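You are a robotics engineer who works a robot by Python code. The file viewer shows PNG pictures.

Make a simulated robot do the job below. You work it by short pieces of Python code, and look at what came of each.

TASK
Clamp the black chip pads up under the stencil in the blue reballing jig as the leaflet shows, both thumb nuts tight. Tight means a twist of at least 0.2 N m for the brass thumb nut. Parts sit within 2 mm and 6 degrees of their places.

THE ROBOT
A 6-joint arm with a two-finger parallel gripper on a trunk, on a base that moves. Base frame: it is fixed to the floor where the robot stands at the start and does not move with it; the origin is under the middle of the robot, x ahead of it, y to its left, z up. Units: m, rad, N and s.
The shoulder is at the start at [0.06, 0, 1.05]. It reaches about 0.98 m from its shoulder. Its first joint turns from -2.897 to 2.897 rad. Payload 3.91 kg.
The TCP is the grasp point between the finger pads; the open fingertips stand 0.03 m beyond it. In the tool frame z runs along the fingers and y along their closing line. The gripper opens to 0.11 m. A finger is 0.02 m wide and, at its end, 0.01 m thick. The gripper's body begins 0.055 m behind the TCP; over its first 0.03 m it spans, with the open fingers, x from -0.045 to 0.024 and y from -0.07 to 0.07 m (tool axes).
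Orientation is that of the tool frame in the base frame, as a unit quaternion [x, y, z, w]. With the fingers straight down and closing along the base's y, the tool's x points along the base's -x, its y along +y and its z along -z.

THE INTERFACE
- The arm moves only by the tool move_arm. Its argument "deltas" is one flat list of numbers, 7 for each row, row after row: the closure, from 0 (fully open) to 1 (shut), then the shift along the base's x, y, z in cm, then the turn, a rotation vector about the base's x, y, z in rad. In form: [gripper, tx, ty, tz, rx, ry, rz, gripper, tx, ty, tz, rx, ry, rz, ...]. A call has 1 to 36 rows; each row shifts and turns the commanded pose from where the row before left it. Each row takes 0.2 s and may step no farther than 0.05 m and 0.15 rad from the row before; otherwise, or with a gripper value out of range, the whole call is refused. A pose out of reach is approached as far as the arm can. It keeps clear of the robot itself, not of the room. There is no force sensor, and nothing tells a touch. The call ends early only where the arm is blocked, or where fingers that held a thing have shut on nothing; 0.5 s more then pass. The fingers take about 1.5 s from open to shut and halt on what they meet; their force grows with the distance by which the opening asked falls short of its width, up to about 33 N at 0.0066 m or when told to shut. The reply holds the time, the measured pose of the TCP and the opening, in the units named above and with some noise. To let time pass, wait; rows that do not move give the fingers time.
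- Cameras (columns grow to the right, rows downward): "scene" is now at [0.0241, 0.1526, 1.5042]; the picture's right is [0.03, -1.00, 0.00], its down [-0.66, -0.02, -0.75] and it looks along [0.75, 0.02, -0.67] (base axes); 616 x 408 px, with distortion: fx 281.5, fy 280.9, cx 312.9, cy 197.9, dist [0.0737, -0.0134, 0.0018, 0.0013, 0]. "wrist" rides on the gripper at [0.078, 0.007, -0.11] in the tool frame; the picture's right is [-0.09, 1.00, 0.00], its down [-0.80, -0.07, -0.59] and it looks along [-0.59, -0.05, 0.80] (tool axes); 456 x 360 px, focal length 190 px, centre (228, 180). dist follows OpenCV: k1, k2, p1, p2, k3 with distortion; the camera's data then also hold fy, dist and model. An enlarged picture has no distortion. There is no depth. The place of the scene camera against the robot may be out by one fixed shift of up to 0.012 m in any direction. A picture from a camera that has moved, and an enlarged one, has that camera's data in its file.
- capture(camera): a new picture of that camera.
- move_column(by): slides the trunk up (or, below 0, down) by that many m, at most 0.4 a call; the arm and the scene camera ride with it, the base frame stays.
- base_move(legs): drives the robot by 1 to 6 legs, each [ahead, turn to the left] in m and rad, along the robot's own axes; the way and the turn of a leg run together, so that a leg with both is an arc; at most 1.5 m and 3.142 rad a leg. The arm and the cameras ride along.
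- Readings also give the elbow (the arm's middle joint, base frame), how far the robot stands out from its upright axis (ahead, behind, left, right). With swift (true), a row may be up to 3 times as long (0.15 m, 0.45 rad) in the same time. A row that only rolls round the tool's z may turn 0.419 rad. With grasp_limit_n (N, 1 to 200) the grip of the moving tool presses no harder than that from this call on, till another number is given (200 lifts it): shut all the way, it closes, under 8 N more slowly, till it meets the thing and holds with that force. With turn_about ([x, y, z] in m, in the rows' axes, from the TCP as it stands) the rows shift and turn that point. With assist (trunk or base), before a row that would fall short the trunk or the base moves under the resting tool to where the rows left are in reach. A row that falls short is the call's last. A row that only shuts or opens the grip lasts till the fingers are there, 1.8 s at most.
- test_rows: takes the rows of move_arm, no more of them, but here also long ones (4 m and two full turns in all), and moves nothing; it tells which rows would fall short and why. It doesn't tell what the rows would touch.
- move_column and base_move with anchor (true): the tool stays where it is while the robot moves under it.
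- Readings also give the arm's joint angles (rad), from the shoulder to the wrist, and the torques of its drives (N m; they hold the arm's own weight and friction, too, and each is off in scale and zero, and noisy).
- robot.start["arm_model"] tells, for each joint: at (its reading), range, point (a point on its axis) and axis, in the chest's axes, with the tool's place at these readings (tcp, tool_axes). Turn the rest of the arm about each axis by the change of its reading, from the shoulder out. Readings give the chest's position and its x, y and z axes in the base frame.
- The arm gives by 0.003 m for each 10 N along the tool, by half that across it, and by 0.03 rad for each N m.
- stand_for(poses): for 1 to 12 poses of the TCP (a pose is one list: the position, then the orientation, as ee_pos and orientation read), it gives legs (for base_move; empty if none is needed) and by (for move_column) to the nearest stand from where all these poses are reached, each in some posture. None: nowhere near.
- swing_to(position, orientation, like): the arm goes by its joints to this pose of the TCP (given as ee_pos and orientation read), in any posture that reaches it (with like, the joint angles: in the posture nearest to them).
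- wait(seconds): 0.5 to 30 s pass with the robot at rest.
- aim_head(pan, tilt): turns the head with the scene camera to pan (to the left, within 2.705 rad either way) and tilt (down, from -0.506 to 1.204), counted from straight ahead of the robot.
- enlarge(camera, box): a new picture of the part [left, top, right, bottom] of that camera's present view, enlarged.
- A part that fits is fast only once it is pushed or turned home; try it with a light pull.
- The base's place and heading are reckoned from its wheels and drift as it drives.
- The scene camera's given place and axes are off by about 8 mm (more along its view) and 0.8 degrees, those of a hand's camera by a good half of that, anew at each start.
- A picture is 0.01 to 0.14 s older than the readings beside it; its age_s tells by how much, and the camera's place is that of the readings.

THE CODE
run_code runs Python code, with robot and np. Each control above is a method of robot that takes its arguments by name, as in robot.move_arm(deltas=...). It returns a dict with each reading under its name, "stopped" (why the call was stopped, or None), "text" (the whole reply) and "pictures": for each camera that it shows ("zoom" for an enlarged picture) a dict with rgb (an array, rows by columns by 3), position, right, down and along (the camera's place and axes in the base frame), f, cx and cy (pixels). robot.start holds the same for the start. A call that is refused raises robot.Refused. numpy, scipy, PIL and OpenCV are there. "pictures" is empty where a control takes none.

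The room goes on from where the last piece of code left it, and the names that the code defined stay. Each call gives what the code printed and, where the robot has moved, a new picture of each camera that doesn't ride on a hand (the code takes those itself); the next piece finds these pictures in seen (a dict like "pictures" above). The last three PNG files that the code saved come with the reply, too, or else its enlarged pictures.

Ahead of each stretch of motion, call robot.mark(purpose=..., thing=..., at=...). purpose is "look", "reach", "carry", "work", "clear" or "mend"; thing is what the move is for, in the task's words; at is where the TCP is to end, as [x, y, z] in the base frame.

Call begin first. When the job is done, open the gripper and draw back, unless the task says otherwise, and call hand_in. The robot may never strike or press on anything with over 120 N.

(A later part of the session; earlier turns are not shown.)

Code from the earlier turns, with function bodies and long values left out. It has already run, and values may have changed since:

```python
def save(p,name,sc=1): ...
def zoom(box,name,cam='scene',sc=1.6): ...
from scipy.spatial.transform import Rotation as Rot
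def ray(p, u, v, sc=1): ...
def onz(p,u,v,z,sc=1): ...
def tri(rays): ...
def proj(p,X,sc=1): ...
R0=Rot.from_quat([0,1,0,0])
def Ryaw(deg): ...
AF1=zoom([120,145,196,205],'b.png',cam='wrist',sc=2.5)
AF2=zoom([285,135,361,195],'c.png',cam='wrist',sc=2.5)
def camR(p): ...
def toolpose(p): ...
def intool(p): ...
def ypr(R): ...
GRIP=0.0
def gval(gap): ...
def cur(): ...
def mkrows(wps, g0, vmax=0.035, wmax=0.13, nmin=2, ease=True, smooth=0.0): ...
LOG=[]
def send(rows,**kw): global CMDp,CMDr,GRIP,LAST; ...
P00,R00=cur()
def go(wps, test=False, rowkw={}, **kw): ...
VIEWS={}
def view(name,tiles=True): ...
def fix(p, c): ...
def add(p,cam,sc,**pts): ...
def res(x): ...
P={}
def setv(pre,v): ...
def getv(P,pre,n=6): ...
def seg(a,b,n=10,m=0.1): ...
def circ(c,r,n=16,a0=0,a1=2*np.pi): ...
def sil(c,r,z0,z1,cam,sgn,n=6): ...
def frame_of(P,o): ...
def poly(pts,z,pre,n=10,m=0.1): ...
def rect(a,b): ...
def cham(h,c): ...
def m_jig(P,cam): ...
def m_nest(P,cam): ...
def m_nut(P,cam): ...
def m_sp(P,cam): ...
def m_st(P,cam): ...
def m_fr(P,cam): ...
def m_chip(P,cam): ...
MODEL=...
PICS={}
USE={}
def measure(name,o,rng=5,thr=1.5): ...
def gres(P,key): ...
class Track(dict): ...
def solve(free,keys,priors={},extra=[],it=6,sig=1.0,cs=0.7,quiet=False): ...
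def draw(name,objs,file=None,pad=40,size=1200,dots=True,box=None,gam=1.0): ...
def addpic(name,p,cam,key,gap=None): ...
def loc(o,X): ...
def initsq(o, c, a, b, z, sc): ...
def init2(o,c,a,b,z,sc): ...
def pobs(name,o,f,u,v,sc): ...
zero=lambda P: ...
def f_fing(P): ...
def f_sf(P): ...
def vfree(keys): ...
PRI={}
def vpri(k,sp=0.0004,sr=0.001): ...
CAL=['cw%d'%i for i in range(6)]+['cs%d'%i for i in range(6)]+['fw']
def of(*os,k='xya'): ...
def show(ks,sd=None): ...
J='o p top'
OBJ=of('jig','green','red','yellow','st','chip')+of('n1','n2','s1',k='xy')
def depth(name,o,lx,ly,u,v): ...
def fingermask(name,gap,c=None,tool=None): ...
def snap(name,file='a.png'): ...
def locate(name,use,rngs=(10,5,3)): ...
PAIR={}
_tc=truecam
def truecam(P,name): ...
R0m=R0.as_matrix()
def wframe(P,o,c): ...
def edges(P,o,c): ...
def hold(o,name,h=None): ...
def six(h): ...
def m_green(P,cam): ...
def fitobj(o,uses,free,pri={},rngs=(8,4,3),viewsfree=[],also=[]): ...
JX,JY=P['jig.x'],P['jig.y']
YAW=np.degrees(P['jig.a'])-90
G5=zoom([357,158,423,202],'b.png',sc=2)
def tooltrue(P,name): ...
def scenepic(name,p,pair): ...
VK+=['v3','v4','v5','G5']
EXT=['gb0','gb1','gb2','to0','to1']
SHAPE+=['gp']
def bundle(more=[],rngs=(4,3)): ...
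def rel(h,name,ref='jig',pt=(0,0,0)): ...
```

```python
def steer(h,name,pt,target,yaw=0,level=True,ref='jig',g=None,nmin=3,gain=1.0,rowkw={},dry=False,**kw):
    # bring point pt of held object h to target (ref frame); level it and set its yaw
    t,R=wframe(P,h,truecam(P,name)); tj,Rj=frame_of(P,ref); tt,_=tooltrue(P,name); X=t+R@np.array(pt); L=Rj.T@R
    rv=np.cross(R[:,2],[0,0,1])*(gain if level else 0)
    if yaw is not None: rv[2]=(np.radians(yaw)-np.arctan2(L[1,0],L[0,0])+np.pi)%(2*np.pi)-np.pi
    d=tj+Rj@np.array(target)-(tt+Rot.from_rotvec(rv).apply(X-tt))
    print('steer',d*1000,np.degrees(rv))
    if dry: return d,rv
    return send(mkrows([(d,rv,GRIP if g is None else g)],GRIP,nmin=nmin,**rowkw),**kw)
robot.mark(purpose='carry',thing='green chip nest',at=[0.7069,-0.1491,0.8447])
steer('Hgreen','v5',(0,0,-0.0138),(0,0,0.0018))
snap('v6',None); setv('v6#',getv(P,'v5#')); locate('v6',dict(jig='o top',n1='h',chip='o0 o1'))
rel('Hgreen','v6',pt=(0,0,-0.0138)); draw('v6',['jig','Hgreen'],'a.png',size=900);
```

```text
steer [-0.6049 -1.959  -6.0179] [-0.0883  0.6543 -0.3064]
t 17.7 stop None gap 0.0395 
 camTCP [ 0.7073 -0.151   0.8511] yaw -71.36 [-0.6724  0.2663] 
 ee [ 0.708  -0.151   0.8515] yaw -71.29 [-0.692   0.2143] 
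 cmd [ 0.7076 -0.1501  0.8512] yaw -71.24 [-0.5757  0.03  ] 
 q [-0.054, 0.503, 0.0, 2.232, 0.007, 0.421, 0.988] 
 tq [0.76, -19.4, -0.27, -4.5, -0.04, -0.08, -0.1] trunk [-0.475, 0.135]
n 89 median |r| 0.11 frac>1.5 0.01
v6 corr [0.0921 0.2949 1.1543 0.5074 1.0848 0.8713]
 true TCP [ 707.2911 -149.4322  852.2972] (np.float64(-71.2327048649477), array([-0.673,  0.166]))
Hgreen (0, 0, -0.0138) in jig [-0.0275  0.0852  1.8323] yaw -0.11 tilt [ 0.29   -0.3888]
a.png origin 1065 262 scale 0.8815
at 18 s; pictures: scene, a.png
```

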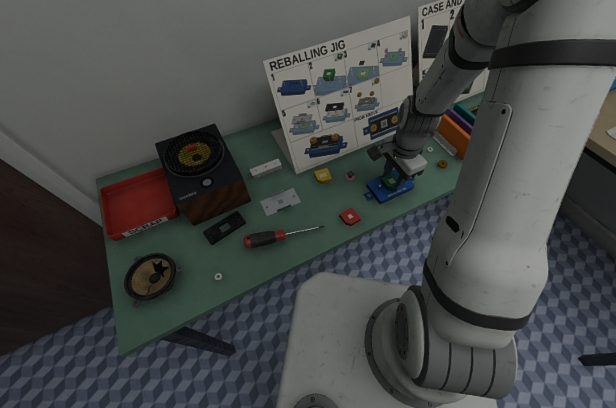

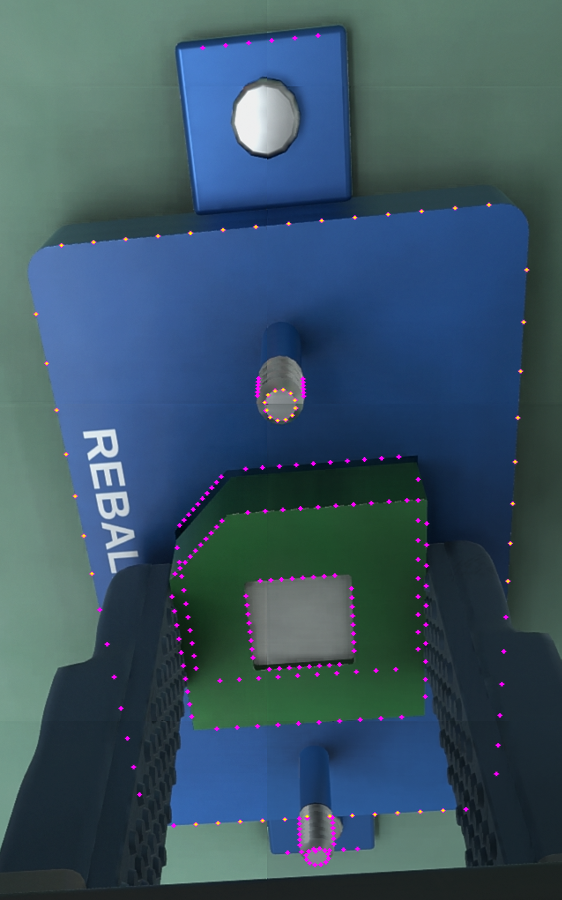

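```python
steer('Hgreen','v6',(0,0,-0.0138),(0,0,-0.0060),level=False,nmin=4)
snap('v7',None); setv('v7#',getv(P,'v6#')); locate('v7',dict(jig='o top',n1='h',chip='o0 o1'))
fitobj('Hgreen',dict(v7='o w1 w0 w2'),six('Hgreen'))
rel('Hgreen','v7',pt=(0,0,0)); draw('v7',['jig','Hgreen'],'a.png',size=900,dots=False);G7=zoom([357,158,423,202],'b.png',sc=1.6)
```

```text
steer [ 0.0543 -0.0708 -7.8323] [-0.    -0.     0.112]
t 18.7 stop None gap 0.0394 
 camTCP [ 0.707  -0.1509  0.8447] yaw -71.38 [-0.5384  0.2821] 
 ee [ 0.7092 -0.1515  0.8454] yaw -71.36 [-0.6256  0.308 ] 
 cmd [ 0.7077 -0.1502  0.8433] yaw -71.13 [-0.5757  0.0289] 
 q [-0.054, 0.52, 0.0, 2.232, 0.007, 0.401, 0.986] 
 tq [0.77, -17.16, -0.41, -4.25, 0.07, -0.27, -0.13] trunk [-0.475, 0.135]
n 77 median |r| 0.10 frac>1.5 0.01
v7 corr [0.199  0.0963 0.9451 0.1835 2.2725 0.6183]
 true TCP [ 707.1357 -149.6053  845.6076] (np.float64(-71.26316907379818), array([-0.607 ,  0.1637]))
n 54 median |r| 0.17 frac>1.5 0.00
Hgreen.x=-0.36(0.22)  Hgreen.y=-0.02(0.03)  Hgreen.z=-23.40(0.39)  Hgreen.a=89.98(0.25)  Hgreen.rx=0.33(0.45)  Hgreen.ry=0.18(0.33)
Hgreen (0, 0, 0) in jig [-0.1238 -0.0333  9.1045] yaw -0.11 tilt [ 0.1942 -0.5256]
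a.png origin 1056 263 scale 0.8563
at 19 s; pictures: scene, a.png, b.png
```

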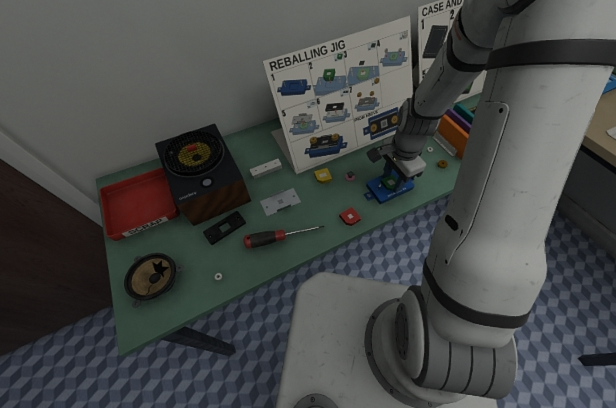

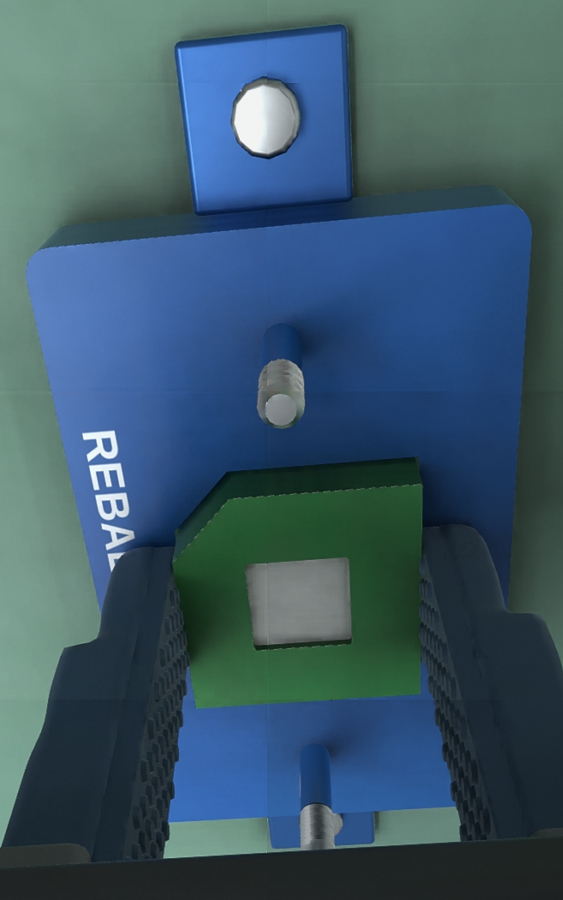

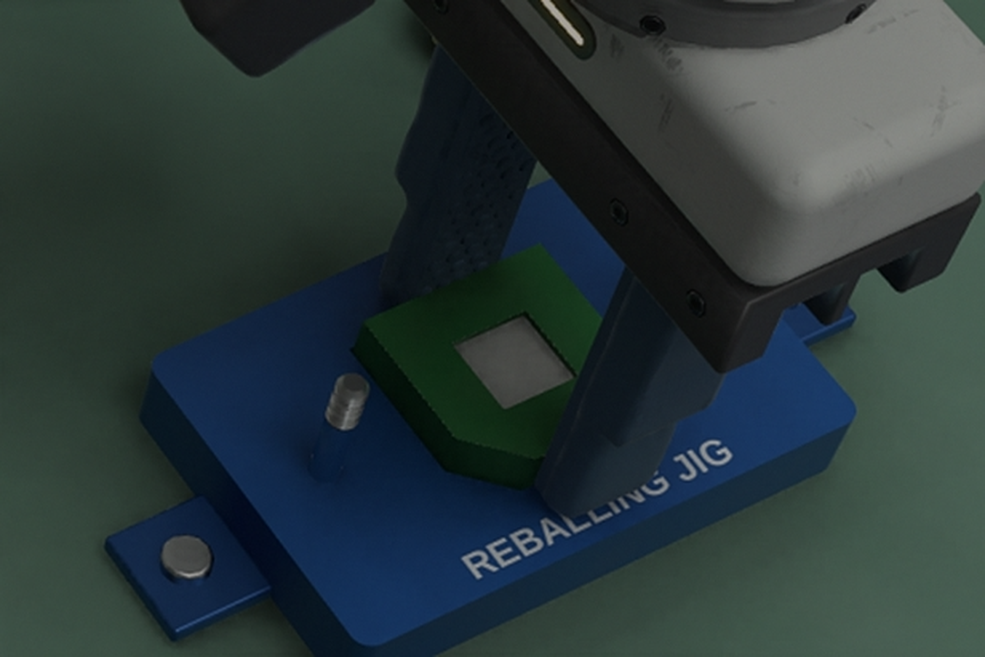

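```python
def cur():
    p=robot.capture(camera='wrist')['pictures']['wrist']; return toolpose(p)
def gotrue(wps,test=False,rowkw={},pre=[],**kw):
    p,R=cur(); R=Rot.from_rotvec(getv(P,'gb',3)).as_matrix()@R; p=p+R@getv(P,'to',3); rl=[]
    for pos,yaw,g in wps:
        pos=np.array([p[i] if pos[i] is None else pos[i] for i in range(3)])
        rv=np.zeros(3) if yaw is None else (Ryaw(yaw)*Rot.from_matrix(R).inv()).as_rotvec()
        rl.append((pos-p,rv,GRIP if g is None else g))
    rows=pre+mkrows(rl,pre[-1][0] if pre else GRIP,**rowkw)
    if test: print(len(rows),robot.test_rows(deltas=[float(x) for row in rows for x in row])['text']); return
    return send(rows,**kw)
robot.mark(purpose='clear',thing='green chip nest',at=[0.7071,-0.1496,0.8456])
send([[gval(0.050),0,0,0,0,0,0]])
cx,cy,cyaw=P['chip.x'],P['chip.y'],np.degrees(P['chip.a'])-90
robot.mark(purpose='reach',thing='black chip',at=[cx,cy,0.843])
gotrue([([None,None,0.888],None,gval(0.050)),([cx,cy,0.888],cyaw,gval(0.030)),([cx,cy,0.851],cyaw,gval(0.026))],rowkw=dict(vmax=0.022,smooth=0.8))
snap('v8'); locate('v8',dict(jig='o top',n1='h',red='o',yellow='o'),rngs=(14,8,4,3))
G8=zoom([325,155,391,199],'b.png',sc=2)
```

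```text
t 19.3 stop None gap 0.0502 
 camTCP [ 0.7067 -0.1528  0.8458] yaw -71.10 [-0.2206  0.1429] 
 ee [ 0.7088 -0.1516  0.8453] yaw -71.04 [-0.4129  0.0132] 
 cmd [ 0.7077 -0.1502  0.8433] yaw -71.13 [-0.5757  0.0289] 
 q [-0.054, 0.517, 0.0, 2.236, 0.0, 0.394, 0.99] 
 tq [0.61, -18.24, -0.26, -4.89, 0.06, -0.47, -0.11] trunk [-0.475, 0.135]
t 21.9 stop None gap 0.0266 
 camTCP [ 0.7577 -0.0471  0.8498] yaw -67.37 [-0.4901 -0.0354] 
 ee [ 0.7592 -0.0472  0.8487] yaw -67.25 [-0.5084  0.063 ] 
 cmd [ 0.7578 -0.0463  0.8485] yaw -67.30 [-0.4171 -0.0138] 
 q [-0.314, 0.559, 0.0, 2.117, 0.0, 0.473, 1.185] 
 tq [0.43, -21.49, -0.34, -4.69, 0.05, -0.06, -0.1] trunk [-0.475, 0.135]
n 119 median |r| 0.15 frac>1.5 0.00
v8 corr [-1.325   0.8041  0.2104 -1.875   1.7573  0.9542]
 true TCP [756.1849 -45.0437 850.0534] (np.float64(-67.24202653427133), array([-0.5284, -0.2718]))
at 22 s; pictures: scene, a.png, b.png
```

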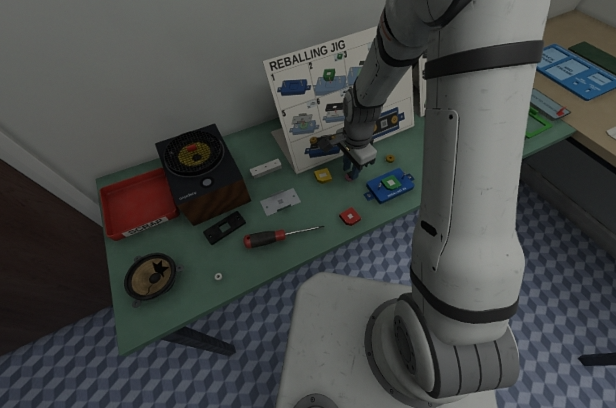

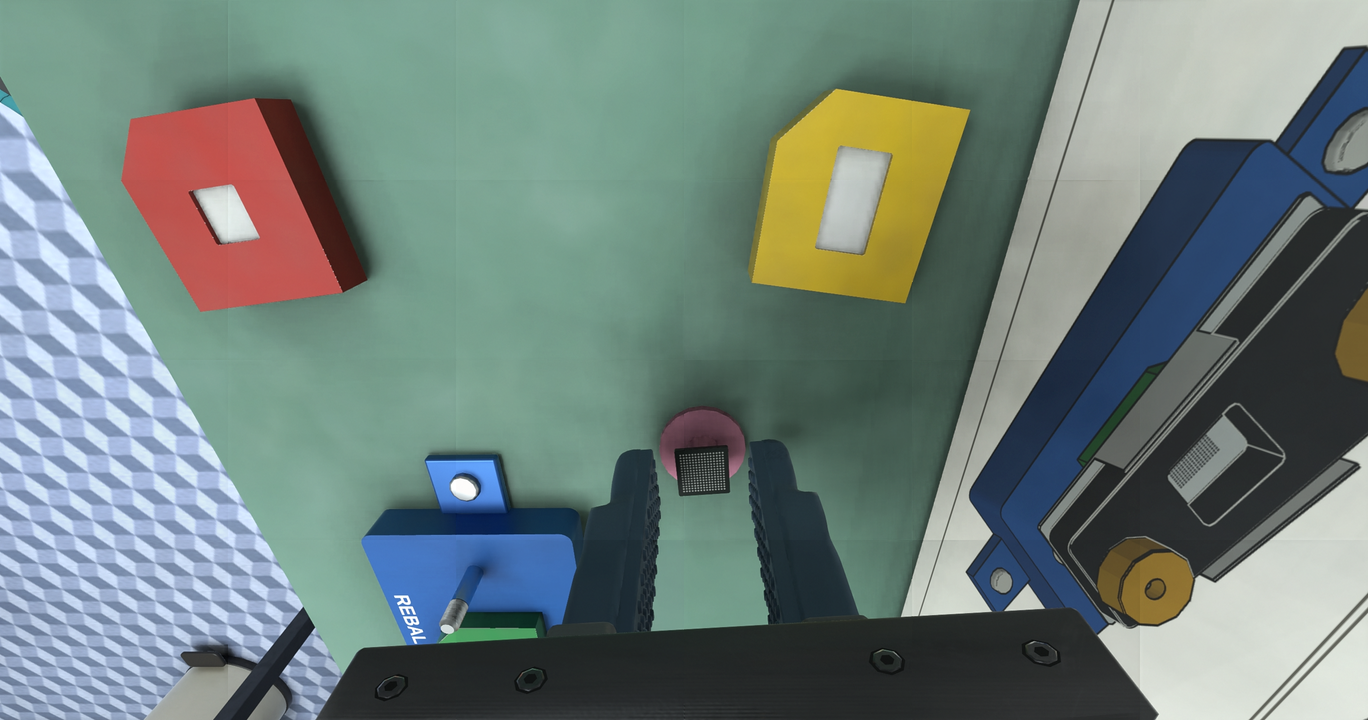

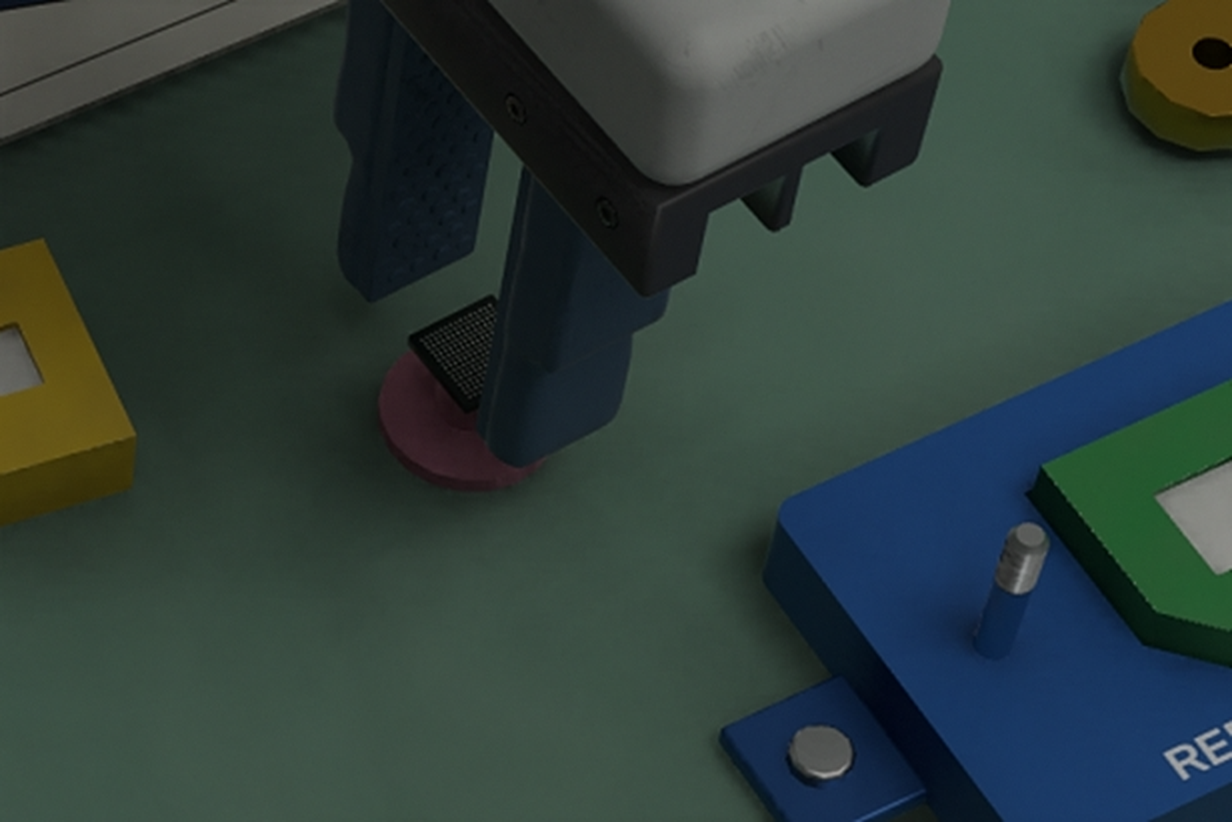

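```python
scenepic('G8',G8,'v8'); locate('G8',dict(jig='o0 o1 topL',yellow='o',n1='h'))
scenepic('G7',G7,'v7'); locate('G7',dict(jig='o1 o2 topL'))
PAIR['G1z']='v1';PAIR['G2z']='v2'
addpic('AF1',AF1,'w','A');addpic('AF2',AF2,'w','A')
GAP={'AF1':0.1099,'AF2':0.1099,**{k:VIEWS[k]['read']['finger_gap'] for k in VIEWS}}
P['fd']=0.0002
def mk_fing(key):
    def m(P,cam):
        # hand frame (z up, x = -tool x, y = tool y)
        E={};g=P['gap'+key]/2+P['fd'];w=P['fw']
        for n,s in (('L',1),('R',-1)):
            E['b'+n]=seg((-w,s*g,-0.03),(w,s*g,-0.03),10,0.15)
            E['f'+n]=seg((-w,s*(g+0.0008),-0.03),(-w,s*(g+0.0022),-0.03),3,0)
            E['r'+n]=seg((w,s*g,-0.028),(w,s*g,0.0),10,0)
        return E
    return m
def addfing(name,sel):
    w=PAIR.get(name,name); key=PICS[w][2]; o='Hf'+key; g=GAP.get(w) or VIEWS[w]['read']['finger_gap']
    P.update({o+'.x':0,o+'.y':0,o+'.z':0,'gap'+key:g}); PRI['gap'+key]=(g,0.0001); MODEL[o]=mk_fing(key); USE[(name,o)]=sel
    if 'gap'+key not in EXT: EXT.append('gap'+key)
_measure=measure
def measure(name,o,rng=5,thr=1.5):
    p=PICS[name][0]
    if o.startswith('Hf') and not o.startswith('Hfr'):
        m=p.pop('mask',None); _measure(name,o,rng,thr); p['mask']=m
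    else: _measure(name,o,rng,thr)
addfing('AF1','bR fR rR');addfing('AF2','bL fL rL');addfing('v1','b f');addfing('v2','b f');addfing('v3','b f');addfing('v8','f')
addfing('G1z','bR rR');addfing('G8','bL rL');addfing('G2z','rR')
EXT.append('fd');VK+=['v6','v7','v8','G7','G8']
for k in VK:
    if k[0] in 'vA': vpri(k,0.0009,0.0017)
PRI['to0']=PRI['to1']=(0,0.0005)
USE[('v8','chip')]='o0 o2 o3';USE[('G8','chip')]='o0'
for k in [k for k in USE if k[1]=='Hgreen']: USE.pop(k)
def bundle(more=[],rngs=(4,3),pv=True):
    for rng in rngs:
        for k in USE: measure(*k,rng=rng)
        sd=solve(CAL+EXT+vfree(VK)+OBJ+SHAPE+more,list(USE),PRI,[],it=3,sig=0.5)
    show(CAL+EXT+OBJ+SHAPE+more,sd)
    if pv:
        for k in VK: print(k,getv(P,k+'#')*1000, ((np.array(VIEWS[k]['read']['ee_pos'])-tooltrue(P,k)[0])*1000) if k in VIEWS else '')
bundle(rngs=(5,3,2))
for k in USE:
    if k[1][:2]=='Hf' or k[1]=='chip': r=gres(P,k); print(k,len(r),np.round(np.median(abs(r)),2),end='; ')
print('chip thickness',depth('v5','chip',-P['ch'],0,1934+130/2.8881,85+450/2.8881))
c=truecam(P,'v5');t,R=frame_of(P,'chip');o,d=ray(c,1934+130/2.8881,85+450/2.8881);o=(o-t)@R;d=d@R;print('side hit',(o+d*(-P['ch']-o[0])/d[0])*1000)
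draw('v8',['chip','Hfv8'],'a.png',gam=0.7);draw('G8',['chip','Hfv8'],'b.png',gam=0.6,size=900);draw('AF1',['HfA'],'c.png',size=900,box=(150,20,400,300));
```

```text
n 65 median |r| 0.13 frac>1.5 0.00
G8 corr [-0.0328 -0.0088 -0.1503 -0.21    0.1035 -0.1026]
n 37 median |r| 0.10 frac>1.5 0.03
G7 corr [-0.0245  0.0114  0.0659  0.0028 -0.1864 -0.103 ]
n 2634 median |r| 0.09 frac>1.5 0.02
n 2632 median |r| 0.08 frac>1.5 0.01
n 2634 median |r| 0.08 frac>1.5 0.00
cw0=-4.78(0.13)  cw1=-1.78(0.13)  cw2=-10.79(0.21)  cw3=-6.92(0.77)  cw4=-4.45(0.74)  cw5=-3.82(0.26)  cs0=-3.74(0.96)  cs1=25.52(0.60)  cs2=6.84(0.70)  cs3=-15.36(0.60)  cs4=-5.94(1.20)  cs5=-4.67(1.75)  fw=9.68(0.02)  gb0=-0.98(0.76)  gb1=0.30(0.80)  gb2=-0.16(2.07)  to0=0.00(0.33)  to1=-0.01(0.33)  gapA=110.01(0.06)  gapv1=95.00(0.06)  gapv2=61.06(0.06)  gapv3=51.11(0.07)  gapv8=26.53(0.09)  fd=0.78(0.06)  jig.x=706.83(0.39)  jig.y=-149.41(0.39)  jig.a=18.76(0.11)  green.x=701.15(0.44)  green.y=-4.38(0.39)  green.a=120.10(0.12)  red.x=625.52(0.43)  red.y=-18.74(0.39)  red.a=24.78(0.12)  yellow.x=767.47(0.48)  yellow.y=29.46(0.44)  yellow.a=10.75(0.12)  st.x=704.30(0.66)  st.y=157.61(0.43)  st.a=17.70(0.11)  chip.x=756.81(0.41)  chip.y=-48.00(0.42)  chip.a=22.75(0.14)  n1.x=800.20(0.41)  n1.y=-177.81(0.46)  n2.x=756.61(0.56)  n2.y=-319.43(0.44)  s1.x=818.58(0.61)  s1.y=-306.53(0.54)  jig.z=814.89(0.34)  nz=812.68(0.34)  nutz=811.91(0.35)  spz=806.68(0.51)  st.z=799.90(0.36)  ps=39.97(0.03)  ph=28.03(0.03)  jp=20.46(0.01)  nh=20.03(0.01)  ja=55.98(0.04)  jb=35.99(0.03)  jc=9.99(0.02)  nc=10.41(0.01)  pr=3.03(0.01)  ptr=2.01(0.01)  nutr=3.25(0.01)  spr=3.35(0.03)  spR=7.73(0.03)  sta=49.97(0.04)  stb=26.00(0.03)  str=3.39(0.02)  chip.z=816.27(0.35)  ch=7.99(0.02)  gp=8.35(100.00)
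A [-0.4044  0.0019  0.2202  0.3652 -1.4454  0.6199] 
v1 [ 0.079  -0.5183 -0.0094 -0.2367  0.6539 -0.9519] [ 0.4637 -0.8791  0.8508]
v2 [ 0.4689  0.3442 -0.7951 -2.9552  0.6797 -2.2989] [ 1.0418 -0.0043  2.3632]
Y [ 0.2021  0.0669  0.024   0.4332 -0.0391  0.0892] 
G1 [-0.2631  0.0419  0.1144 -0.048   0.0575 -0.3582] 
G2 [ 0.1     0.0037  0.0303 -0.1065  0.0782  0.6004] 
v3 [-0.1537  0.0774 -0.4721  1.3064 -0.1486  0.4968] [ 0.4678 -0.0492  0.8859]
v4 [-0.1687  0.1026 -0.3649  1.4052 -0.3965  0.5484] [0.5629 0.0022 0.7235]
v5 [ 0.4708 -0.1713  0.0175  0.2335 -0.9892  1.0128] [0.1555 0.4317 0.0982]
G5 [ 0.0291  0.0258  0.1048 -0.0342 -0.0475 -0.097 ] 
v6 [ 0.3269 -0.0087  0.8972  0.56   -0.1845  0.2045] [ 0.3887 -0.0204 -0.5355]
v7 [ 0.4318 -0.2055  0.6993  0.2514  1.2559 -0.1159] [ 1.7467 -0.3489  0.0426]
v8 [-1.0172  0.3645 -0.1532 -0.9581  0.5834  0.4797] [ 2.5355 -0.4818 -0.9941]
G7 [ 0.0018  0.017   0.1431  0.0264 -0.1547 -0.213 ] 
G8 [-0.0714 -0.1452 -0.4137 -0.3092  0.0908 -0.0331] 
('A1', 'chip') 16 0.03; ('Y2', 'chip') 16 0.1; ('v2', 'chip') 8 0.07; ('v5', 'chip') 16 0.05; ('v3', 'chip') 10 0.03; ('v6', 'chip') 16 0.05; ('v7', 'chip') 16 0.04; ('AF1', 'HfA') 23 0.08; ('AF2', 'HfA') 23 0.07; ('v1', 'Hfv1') 26 0.08; ('v2', 'Hfv2') 26 0.08; ('v3', 'Hfv3') 26 0.17; ('v8', 'Hfv8') 6 0.1; ('G1z', 'Hfv1') 20 0.04; ('G8', 'Hfv8') 20 0.07; ('G2z', 'Hfv2') 8 0.11; ('v8', 'chip') 24 0.11; ('G8', 'chip') 7 0.03; chip thickness (np.float64(-1.3), np.float64(0.01))
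side hit [-7.9863  0.0092 -1.2931]
a.png origin 1249 842 scale 3.6254
b.png origin 140 23 scale 3.7975
c.png origin 150 20 scale 3.2143
at 22 s; pictures: a.png, b.png, c.png
```

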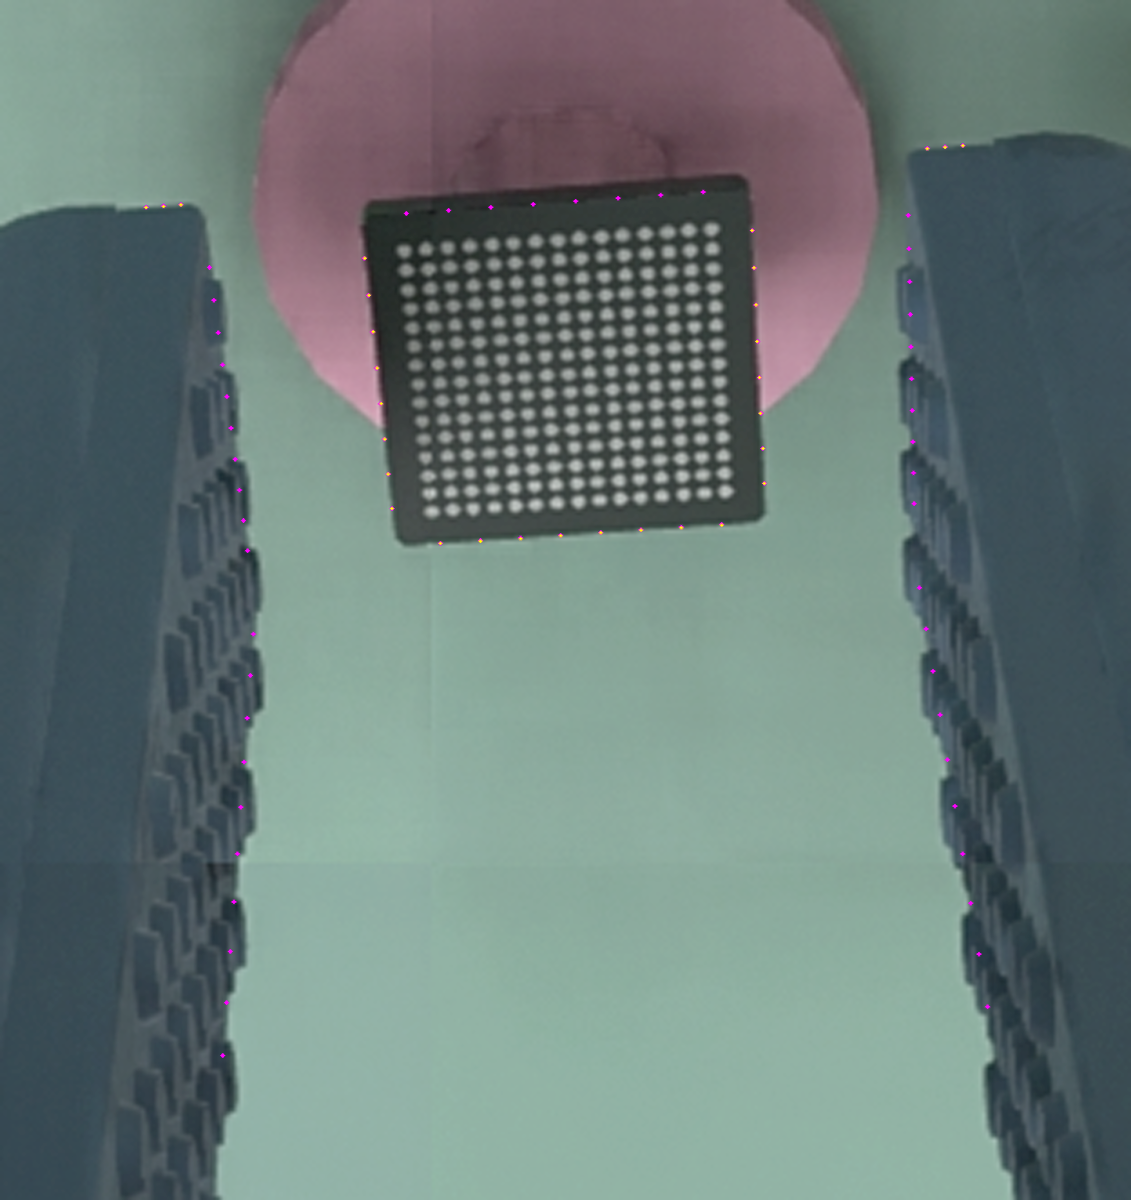

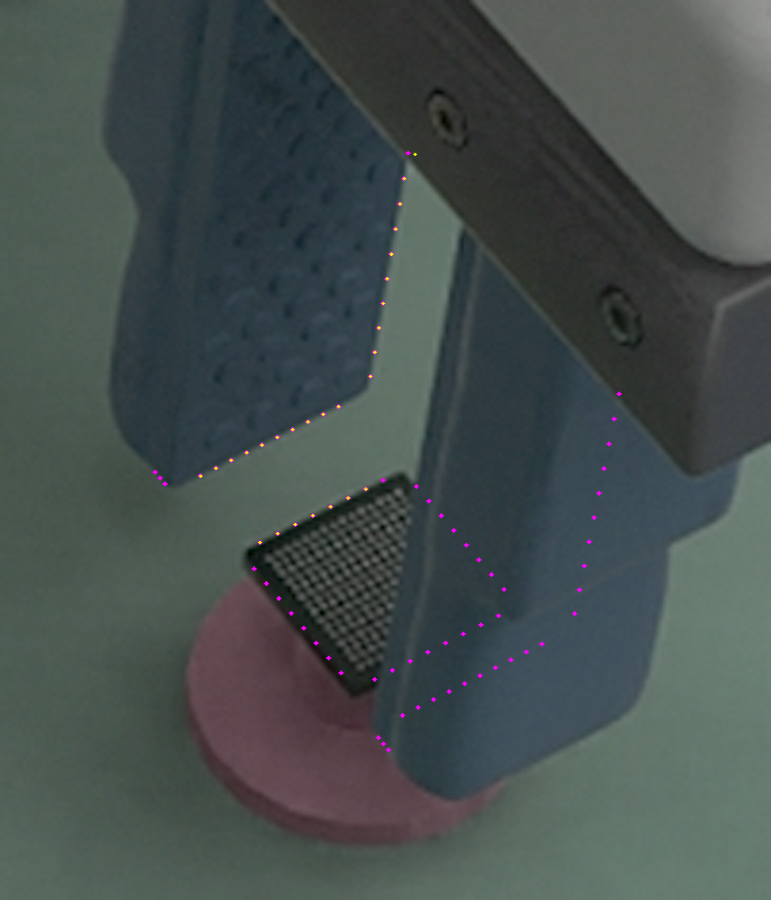

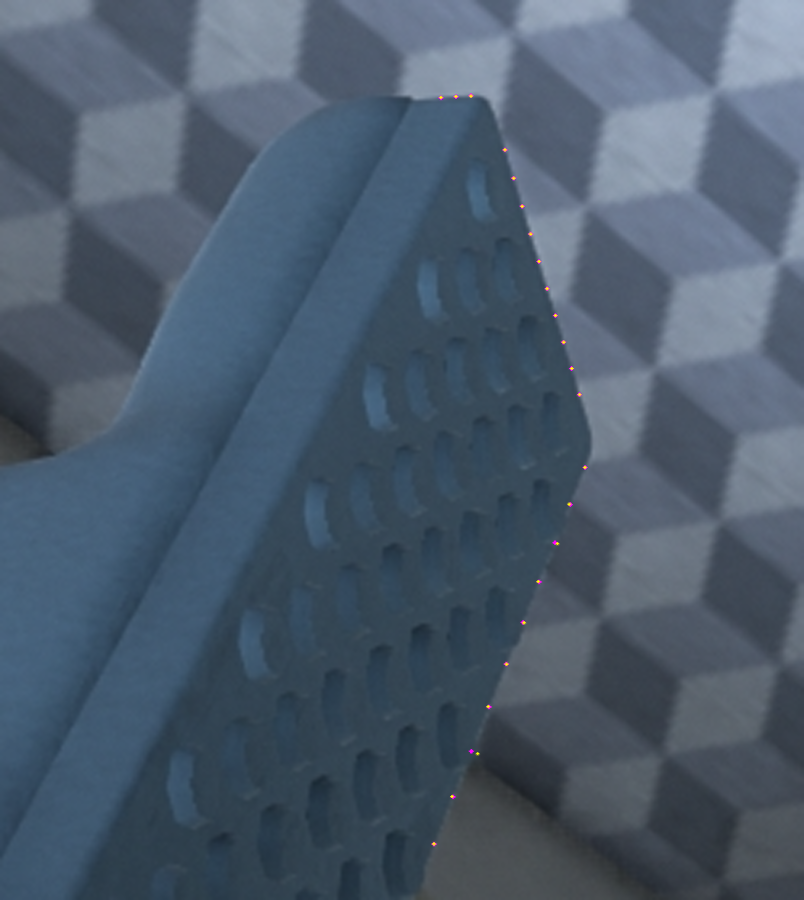

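```python
P.update({'Hand.x':0,'Hand.y':0,'Hand.z':0}); TIP=(0,0,-0.0303)
for sx in (1,-1):
    for sy in (1,-1): rel('Hand','v7',pt=(sx*0.01,sy*0.025,-0.0303))
rel('Hand','v8','chip',TIP)
robot.mark(purpose='reach',thing='black chip',at=[P['chip.x'],P['chip.y'],0.8454])
steer('Hand','v8',TIP,(0,0,-0.0012),yaw=-90,ref='chip',g=gval(0.022),gain=0.6)
snap('v9',None); locate('v9',dict(jig='o top',red='o',yellow='o',chip='o0 o2 o3'),rngs=(14,8,4,3))
rel('Hand','v9','chip',TIP); draw('v9',['chip'],'a.png',gam=0.7,pad=100,size=900);G9=zoom([325,155,391,199],'b.png',sc=1.6)
```

```text
Hand (0.01, 0.025, -0.0303) in jig [ 24.7303 -11.6869  -0.1304] yaw -90.15 tilt [ 0.5169 -0.4297]
Hand (0.01, -0.025, -0.0303) in jig [-25.2675 -11.5555   0.3217] yaw -90.15 tilt [ 0.5169 -0.4297]
Hand (-0.01, 0.025, -0.0303) in jig [24.7842  8.3125  0.0191] yaw -90.15 tilt [ 0.5169 -0.4297]
Hand (-0.01, -0.025, -0.0303) in jig [-25.2136   8.4439   0.4712] yaw -90.15 tilt [ 0.5169 -0.4297]
Hand (0, 0, -0.0303) in chip [0.072  1.2771 3.1289] yaw -90.11 tilt [ 0.5554 -0.0741]
steer [ 0.2559 -1.2516 -4.3277] [ 0.0879 -0.3245  0.1104]
t 22.9 stop None gap 0.0222 
 camTCP [ 0.7592 -0.0481  0.8461] yaw -67.38 [ 0.0337 -0.0762] 
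 ee [ 0.7583 -0.0494  0.8453] yaw -67.32 [-0.0635 -0.0954] 
 cmd [ 0.758  -0.0475  0.8442] yaw -67.19 [-0.0926  0.0736] 
 q [-0.312, 0.567, 0.0, 2.121, -0.003, 0.454, 1.185] 
 tq [0.41, -20.56, -0.34, -5.49, -0.08, 0.07, -0.06] trunk [-0.475, 0.135]
n 145 median |r| 0.12 frac>1.5 0.00
v9 corr [-1.5827 -0.0906 -0.6199 -1.0099  0.2223  0.1046]
 true TCP [757.5969 -48.1543 845.4934] (np.float64(-67.38354290134792), array([ 0.0036, -0.1902]))
Hand (0, 0, -0.0303) in chip [ 0.6329 -0.5405 -1.073 ] yaw -90.14 tilt [0.0703 0.1767]
a.png origin 1243 797 scale 2.8662
at 23 s; pictures: scene, a.png, b.png
```

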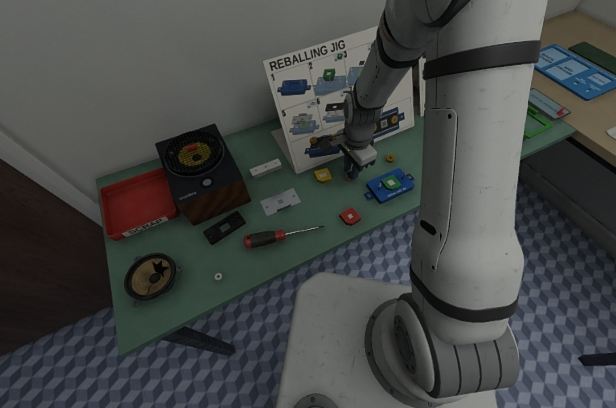

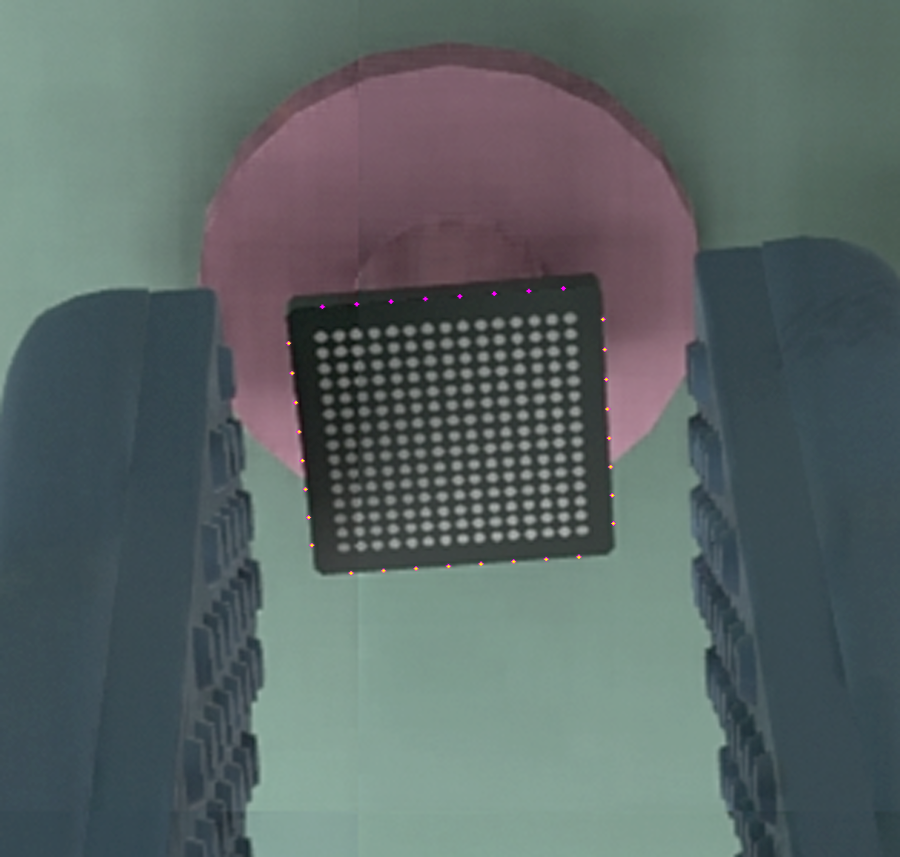

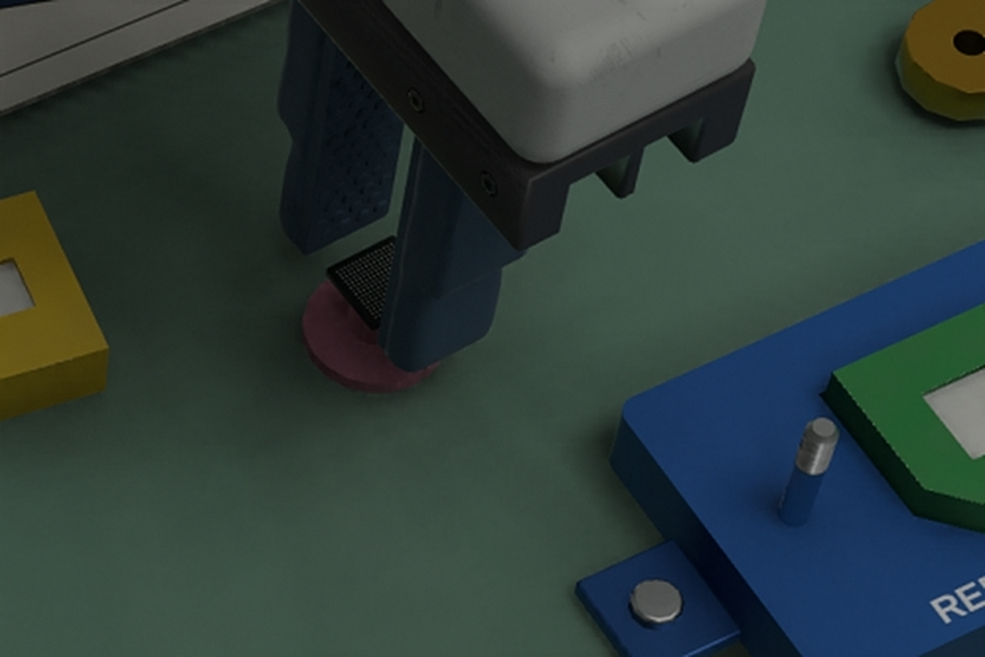

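```python
hold('chip','v9')
send([[1,0,0,0,0,0,0]],grasp_limit_n=5)
snap('v10',None); setv('v10#',getv(P,'v9#')); locate('v10',dict(jig='o top',red='o',yellow='o'),rngs=(14,8,4,3))
P['Hchip.y']=0
def m_chip(P,cam):
    E=poly(rect(P['ch'],P['ch']),0,'o',8,0.12); E.update(poly(rect(P['ch'],P['ch']),-0.0013,'b',8,0.12)); return E
MODEL['chip']=MODEL['Hchip']=m_chip
fitobj('Hchip',dict(v10='o3 b1'),['Hchip.x','Hchip.a'])
rel('Hand','v10','chip',TIP)
draw('v10',['Hchip'],'a.png',gam=0.7,pad=100,size=900);G10=zoom([325,155,391,199],'b.png',sc=1.6)
```

```text
Hchip.x=-0.54  Hchip.y=-0.64  Hchip.z=-29.23  Hchip.a=90.14  Hchip.rx=0.07  Hchip.ry=0.18
t 23.8 stop None gap 0.0153 
 camTCP [ 0.7566 -0.0478  0.8462] yaw -67.36 [-0.0549 -0.1173] 
 ee [ 0.7579 -0.0475  0.8456] yaw -67.32 [-0.0635 -0.0954] 
 cmd [ 0.758  -0.0475  0.8442] yaw -67.19 [-0.0926  0.0736] 
 q [-0.312, 0.567, 0.0, 2.122, -0.003, 0.452, 1.185] 
 tq [0.59, -21.21, -0.37, -5.15, -0.04, -0.05, -0.09] trunk [-0.475, 0.135]
n 63 median |r| 0.16 frac>1.5 0.03
v10 corr [-0.4979 -0.4445 -1.4564 -0.1841 -0.4116  2.0384]
 true TCP [756.1437 -48.2768 844.7739] (np.float64(-67.24836519342318), array([-0.0484, -0.184 ]))
n 16 median |r| 0.43 frac>1.5 0.00
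Hchip.x=0.16(0.05)  Hchip.a=89.85(0.67)
Hand (0, 0, -0.0303) in chip [-0.7787 -0.0778 -1.7926] yaw -90.00 tilt [0.1158 0.151 ]
a.png origin 1248 797 scale 2.8754
at 24 s; pictures: scene, a.png, b.png
```

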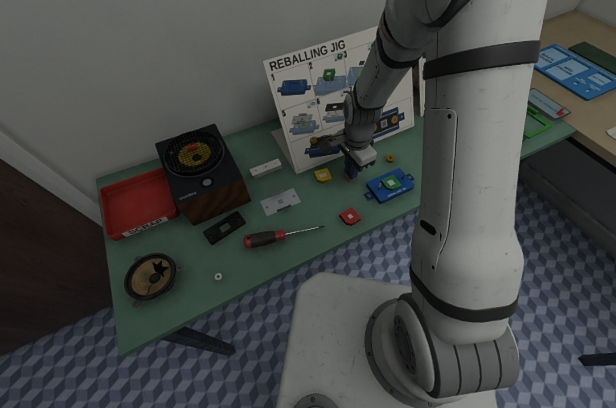

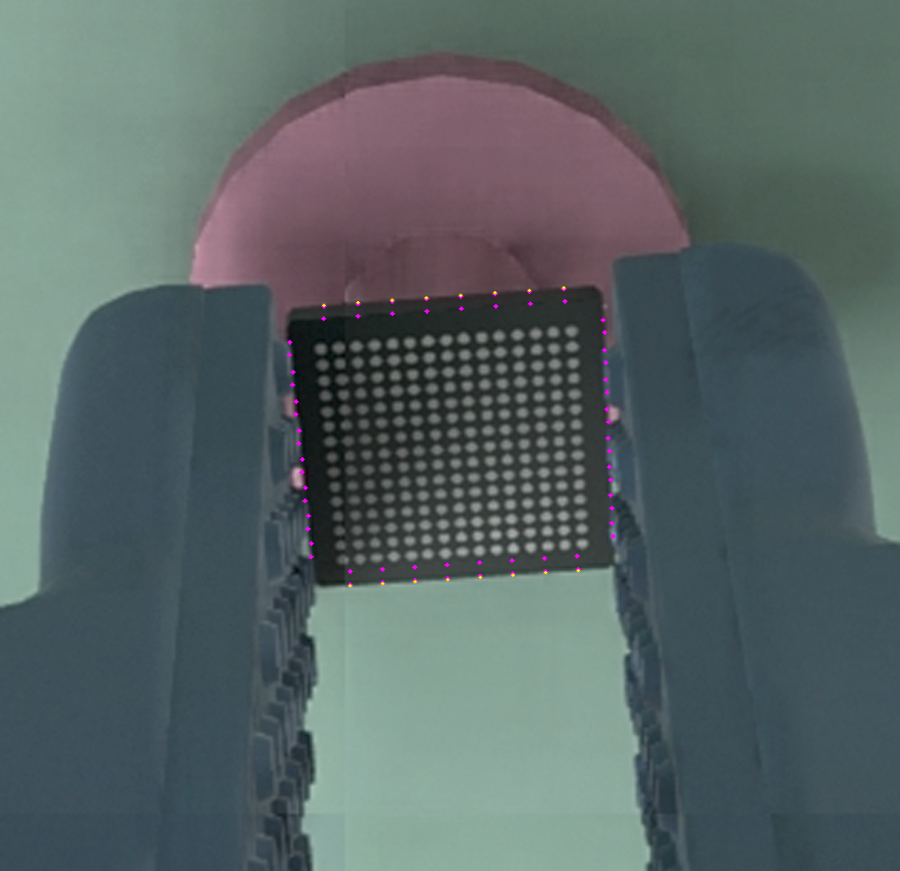

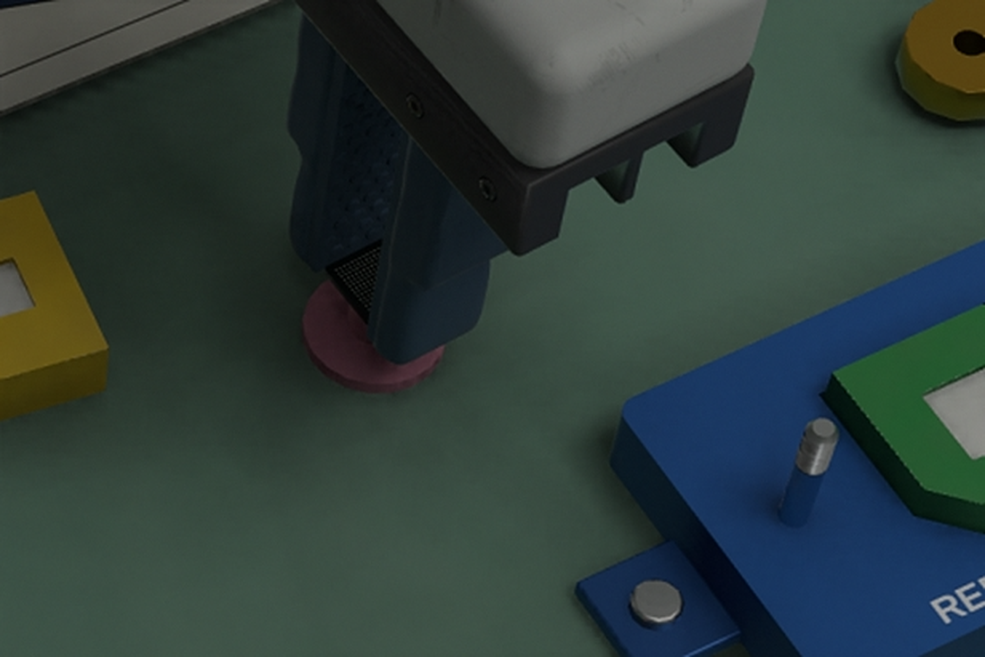

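```python
setv('v10#',np.zeros(6)); locate('v10',dict(jig='o top',red='o',yellow='o'),rngs=(30,20,14,8,4,3))
rel('Hand','v10','chip',TIP)
hold('chip','v10');P['Hchip.y']=0
fitobj('Hchip',dict(v10='o3 b1'),['Hchip.x','Hchip.a'])
scenepic('G10',G10,'v10'); locate('G10',dict(jig='o0 o1 topL',yellow='o',n1='h'))
P.update({'nest.x':P['jig.x'],'nest.y':P['jig.y'],'nest.z':P['jig.z']+0.008,'nest.a':P['jig.a']});MODEL['nest']=m_green
G10b=zoom([357,158,423,202],'b.png',sc=1.6);scenepic('G10b',G10b,'v10'); locate('G10b',dict(jig='o top',n1='h'))
fitobj('nest',dict(G10b='o w1 w2',v8='o1',v9='o1'),['nest.x','nest.y','nest.z','nest.a']);rel('nest','v10')
draw('G10b',['nest'],'a.png',size=900)
for L in LOG[-4:]: print(P00+L['cp'],L['p'],L['r']['ee_pos'])
```

```text
n 122 median |r| 0.11 frac>1.5 0.00
v10 corr [ 0.6496 -0.1421 -1.4077 -0.6839 -0.6669 -0.0966]
 true TCP [757.2911 -47.9744 844.8226] (np.float64(-67.37071555481083), array([-0.0341, -0.2126]))
Hand (0, 0, -0.0303) in chip [ 0.3975 -0.2595 -1.7438] yaw -90.12 tilt [0.1136 0.1828]
Hchip.x=-0.25  Hchip.y=-0.40  Hchip.z=-28.56  Hchip.a=90.12  Hchip.rx=0.11  Hchip.ry=0.18
n 16 median |r| 0.21 frac>1.5 0.00
Hchip.x=-0.22(0.04)  Hchip.a=89.87(0.62)
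n 65 median |r| 0.14 frac>1.5 0.00
G10 corr [ 0.0012 -0.0752 -0.0906 -0.0764  0.056   0.0039]
n 81 median |r| 0.06 frac>1.5 0.00
G10b corr [-0.0083 -0.0073  0.0393  0.0238 -0.0135  0.0821]
n 66 median |r| 0.04 frac>1.5 0.00
nest.x=705.81(0.99)  nest.y=-149.32(0.67)  nest.z=823.66(1.55)  nest.a=18.77(0.30)
nest (0, 0, 0) in jig [-0.936   0.4152  8.7724] yaw 0.01 tilt [0. 0.]
a.png origin 192 119 scale 3.4884
[ 0.7077 -0.1502  0.8433] [ 0.7067 -0.1528  0.8458] [0.7088, -0.1516, 0.8453]
[ 0.7578 -0.0463  0.8485] [ 0.7577 -0.0471  0.8498] [0.7592, -0.0472, 0.8487]
[ 0.758  -0.0475  0.8442] [ 0.7592 -0.0481  0.8461] [0.7583, -0.0494, 0.8453]
[ 0.758  -0.0475  0.8442] [ 0.7566 -0.0478  0.8462] [0.7579, -0.0475, 0.8456]
at 24 s; pictures: b.png, a.png
```

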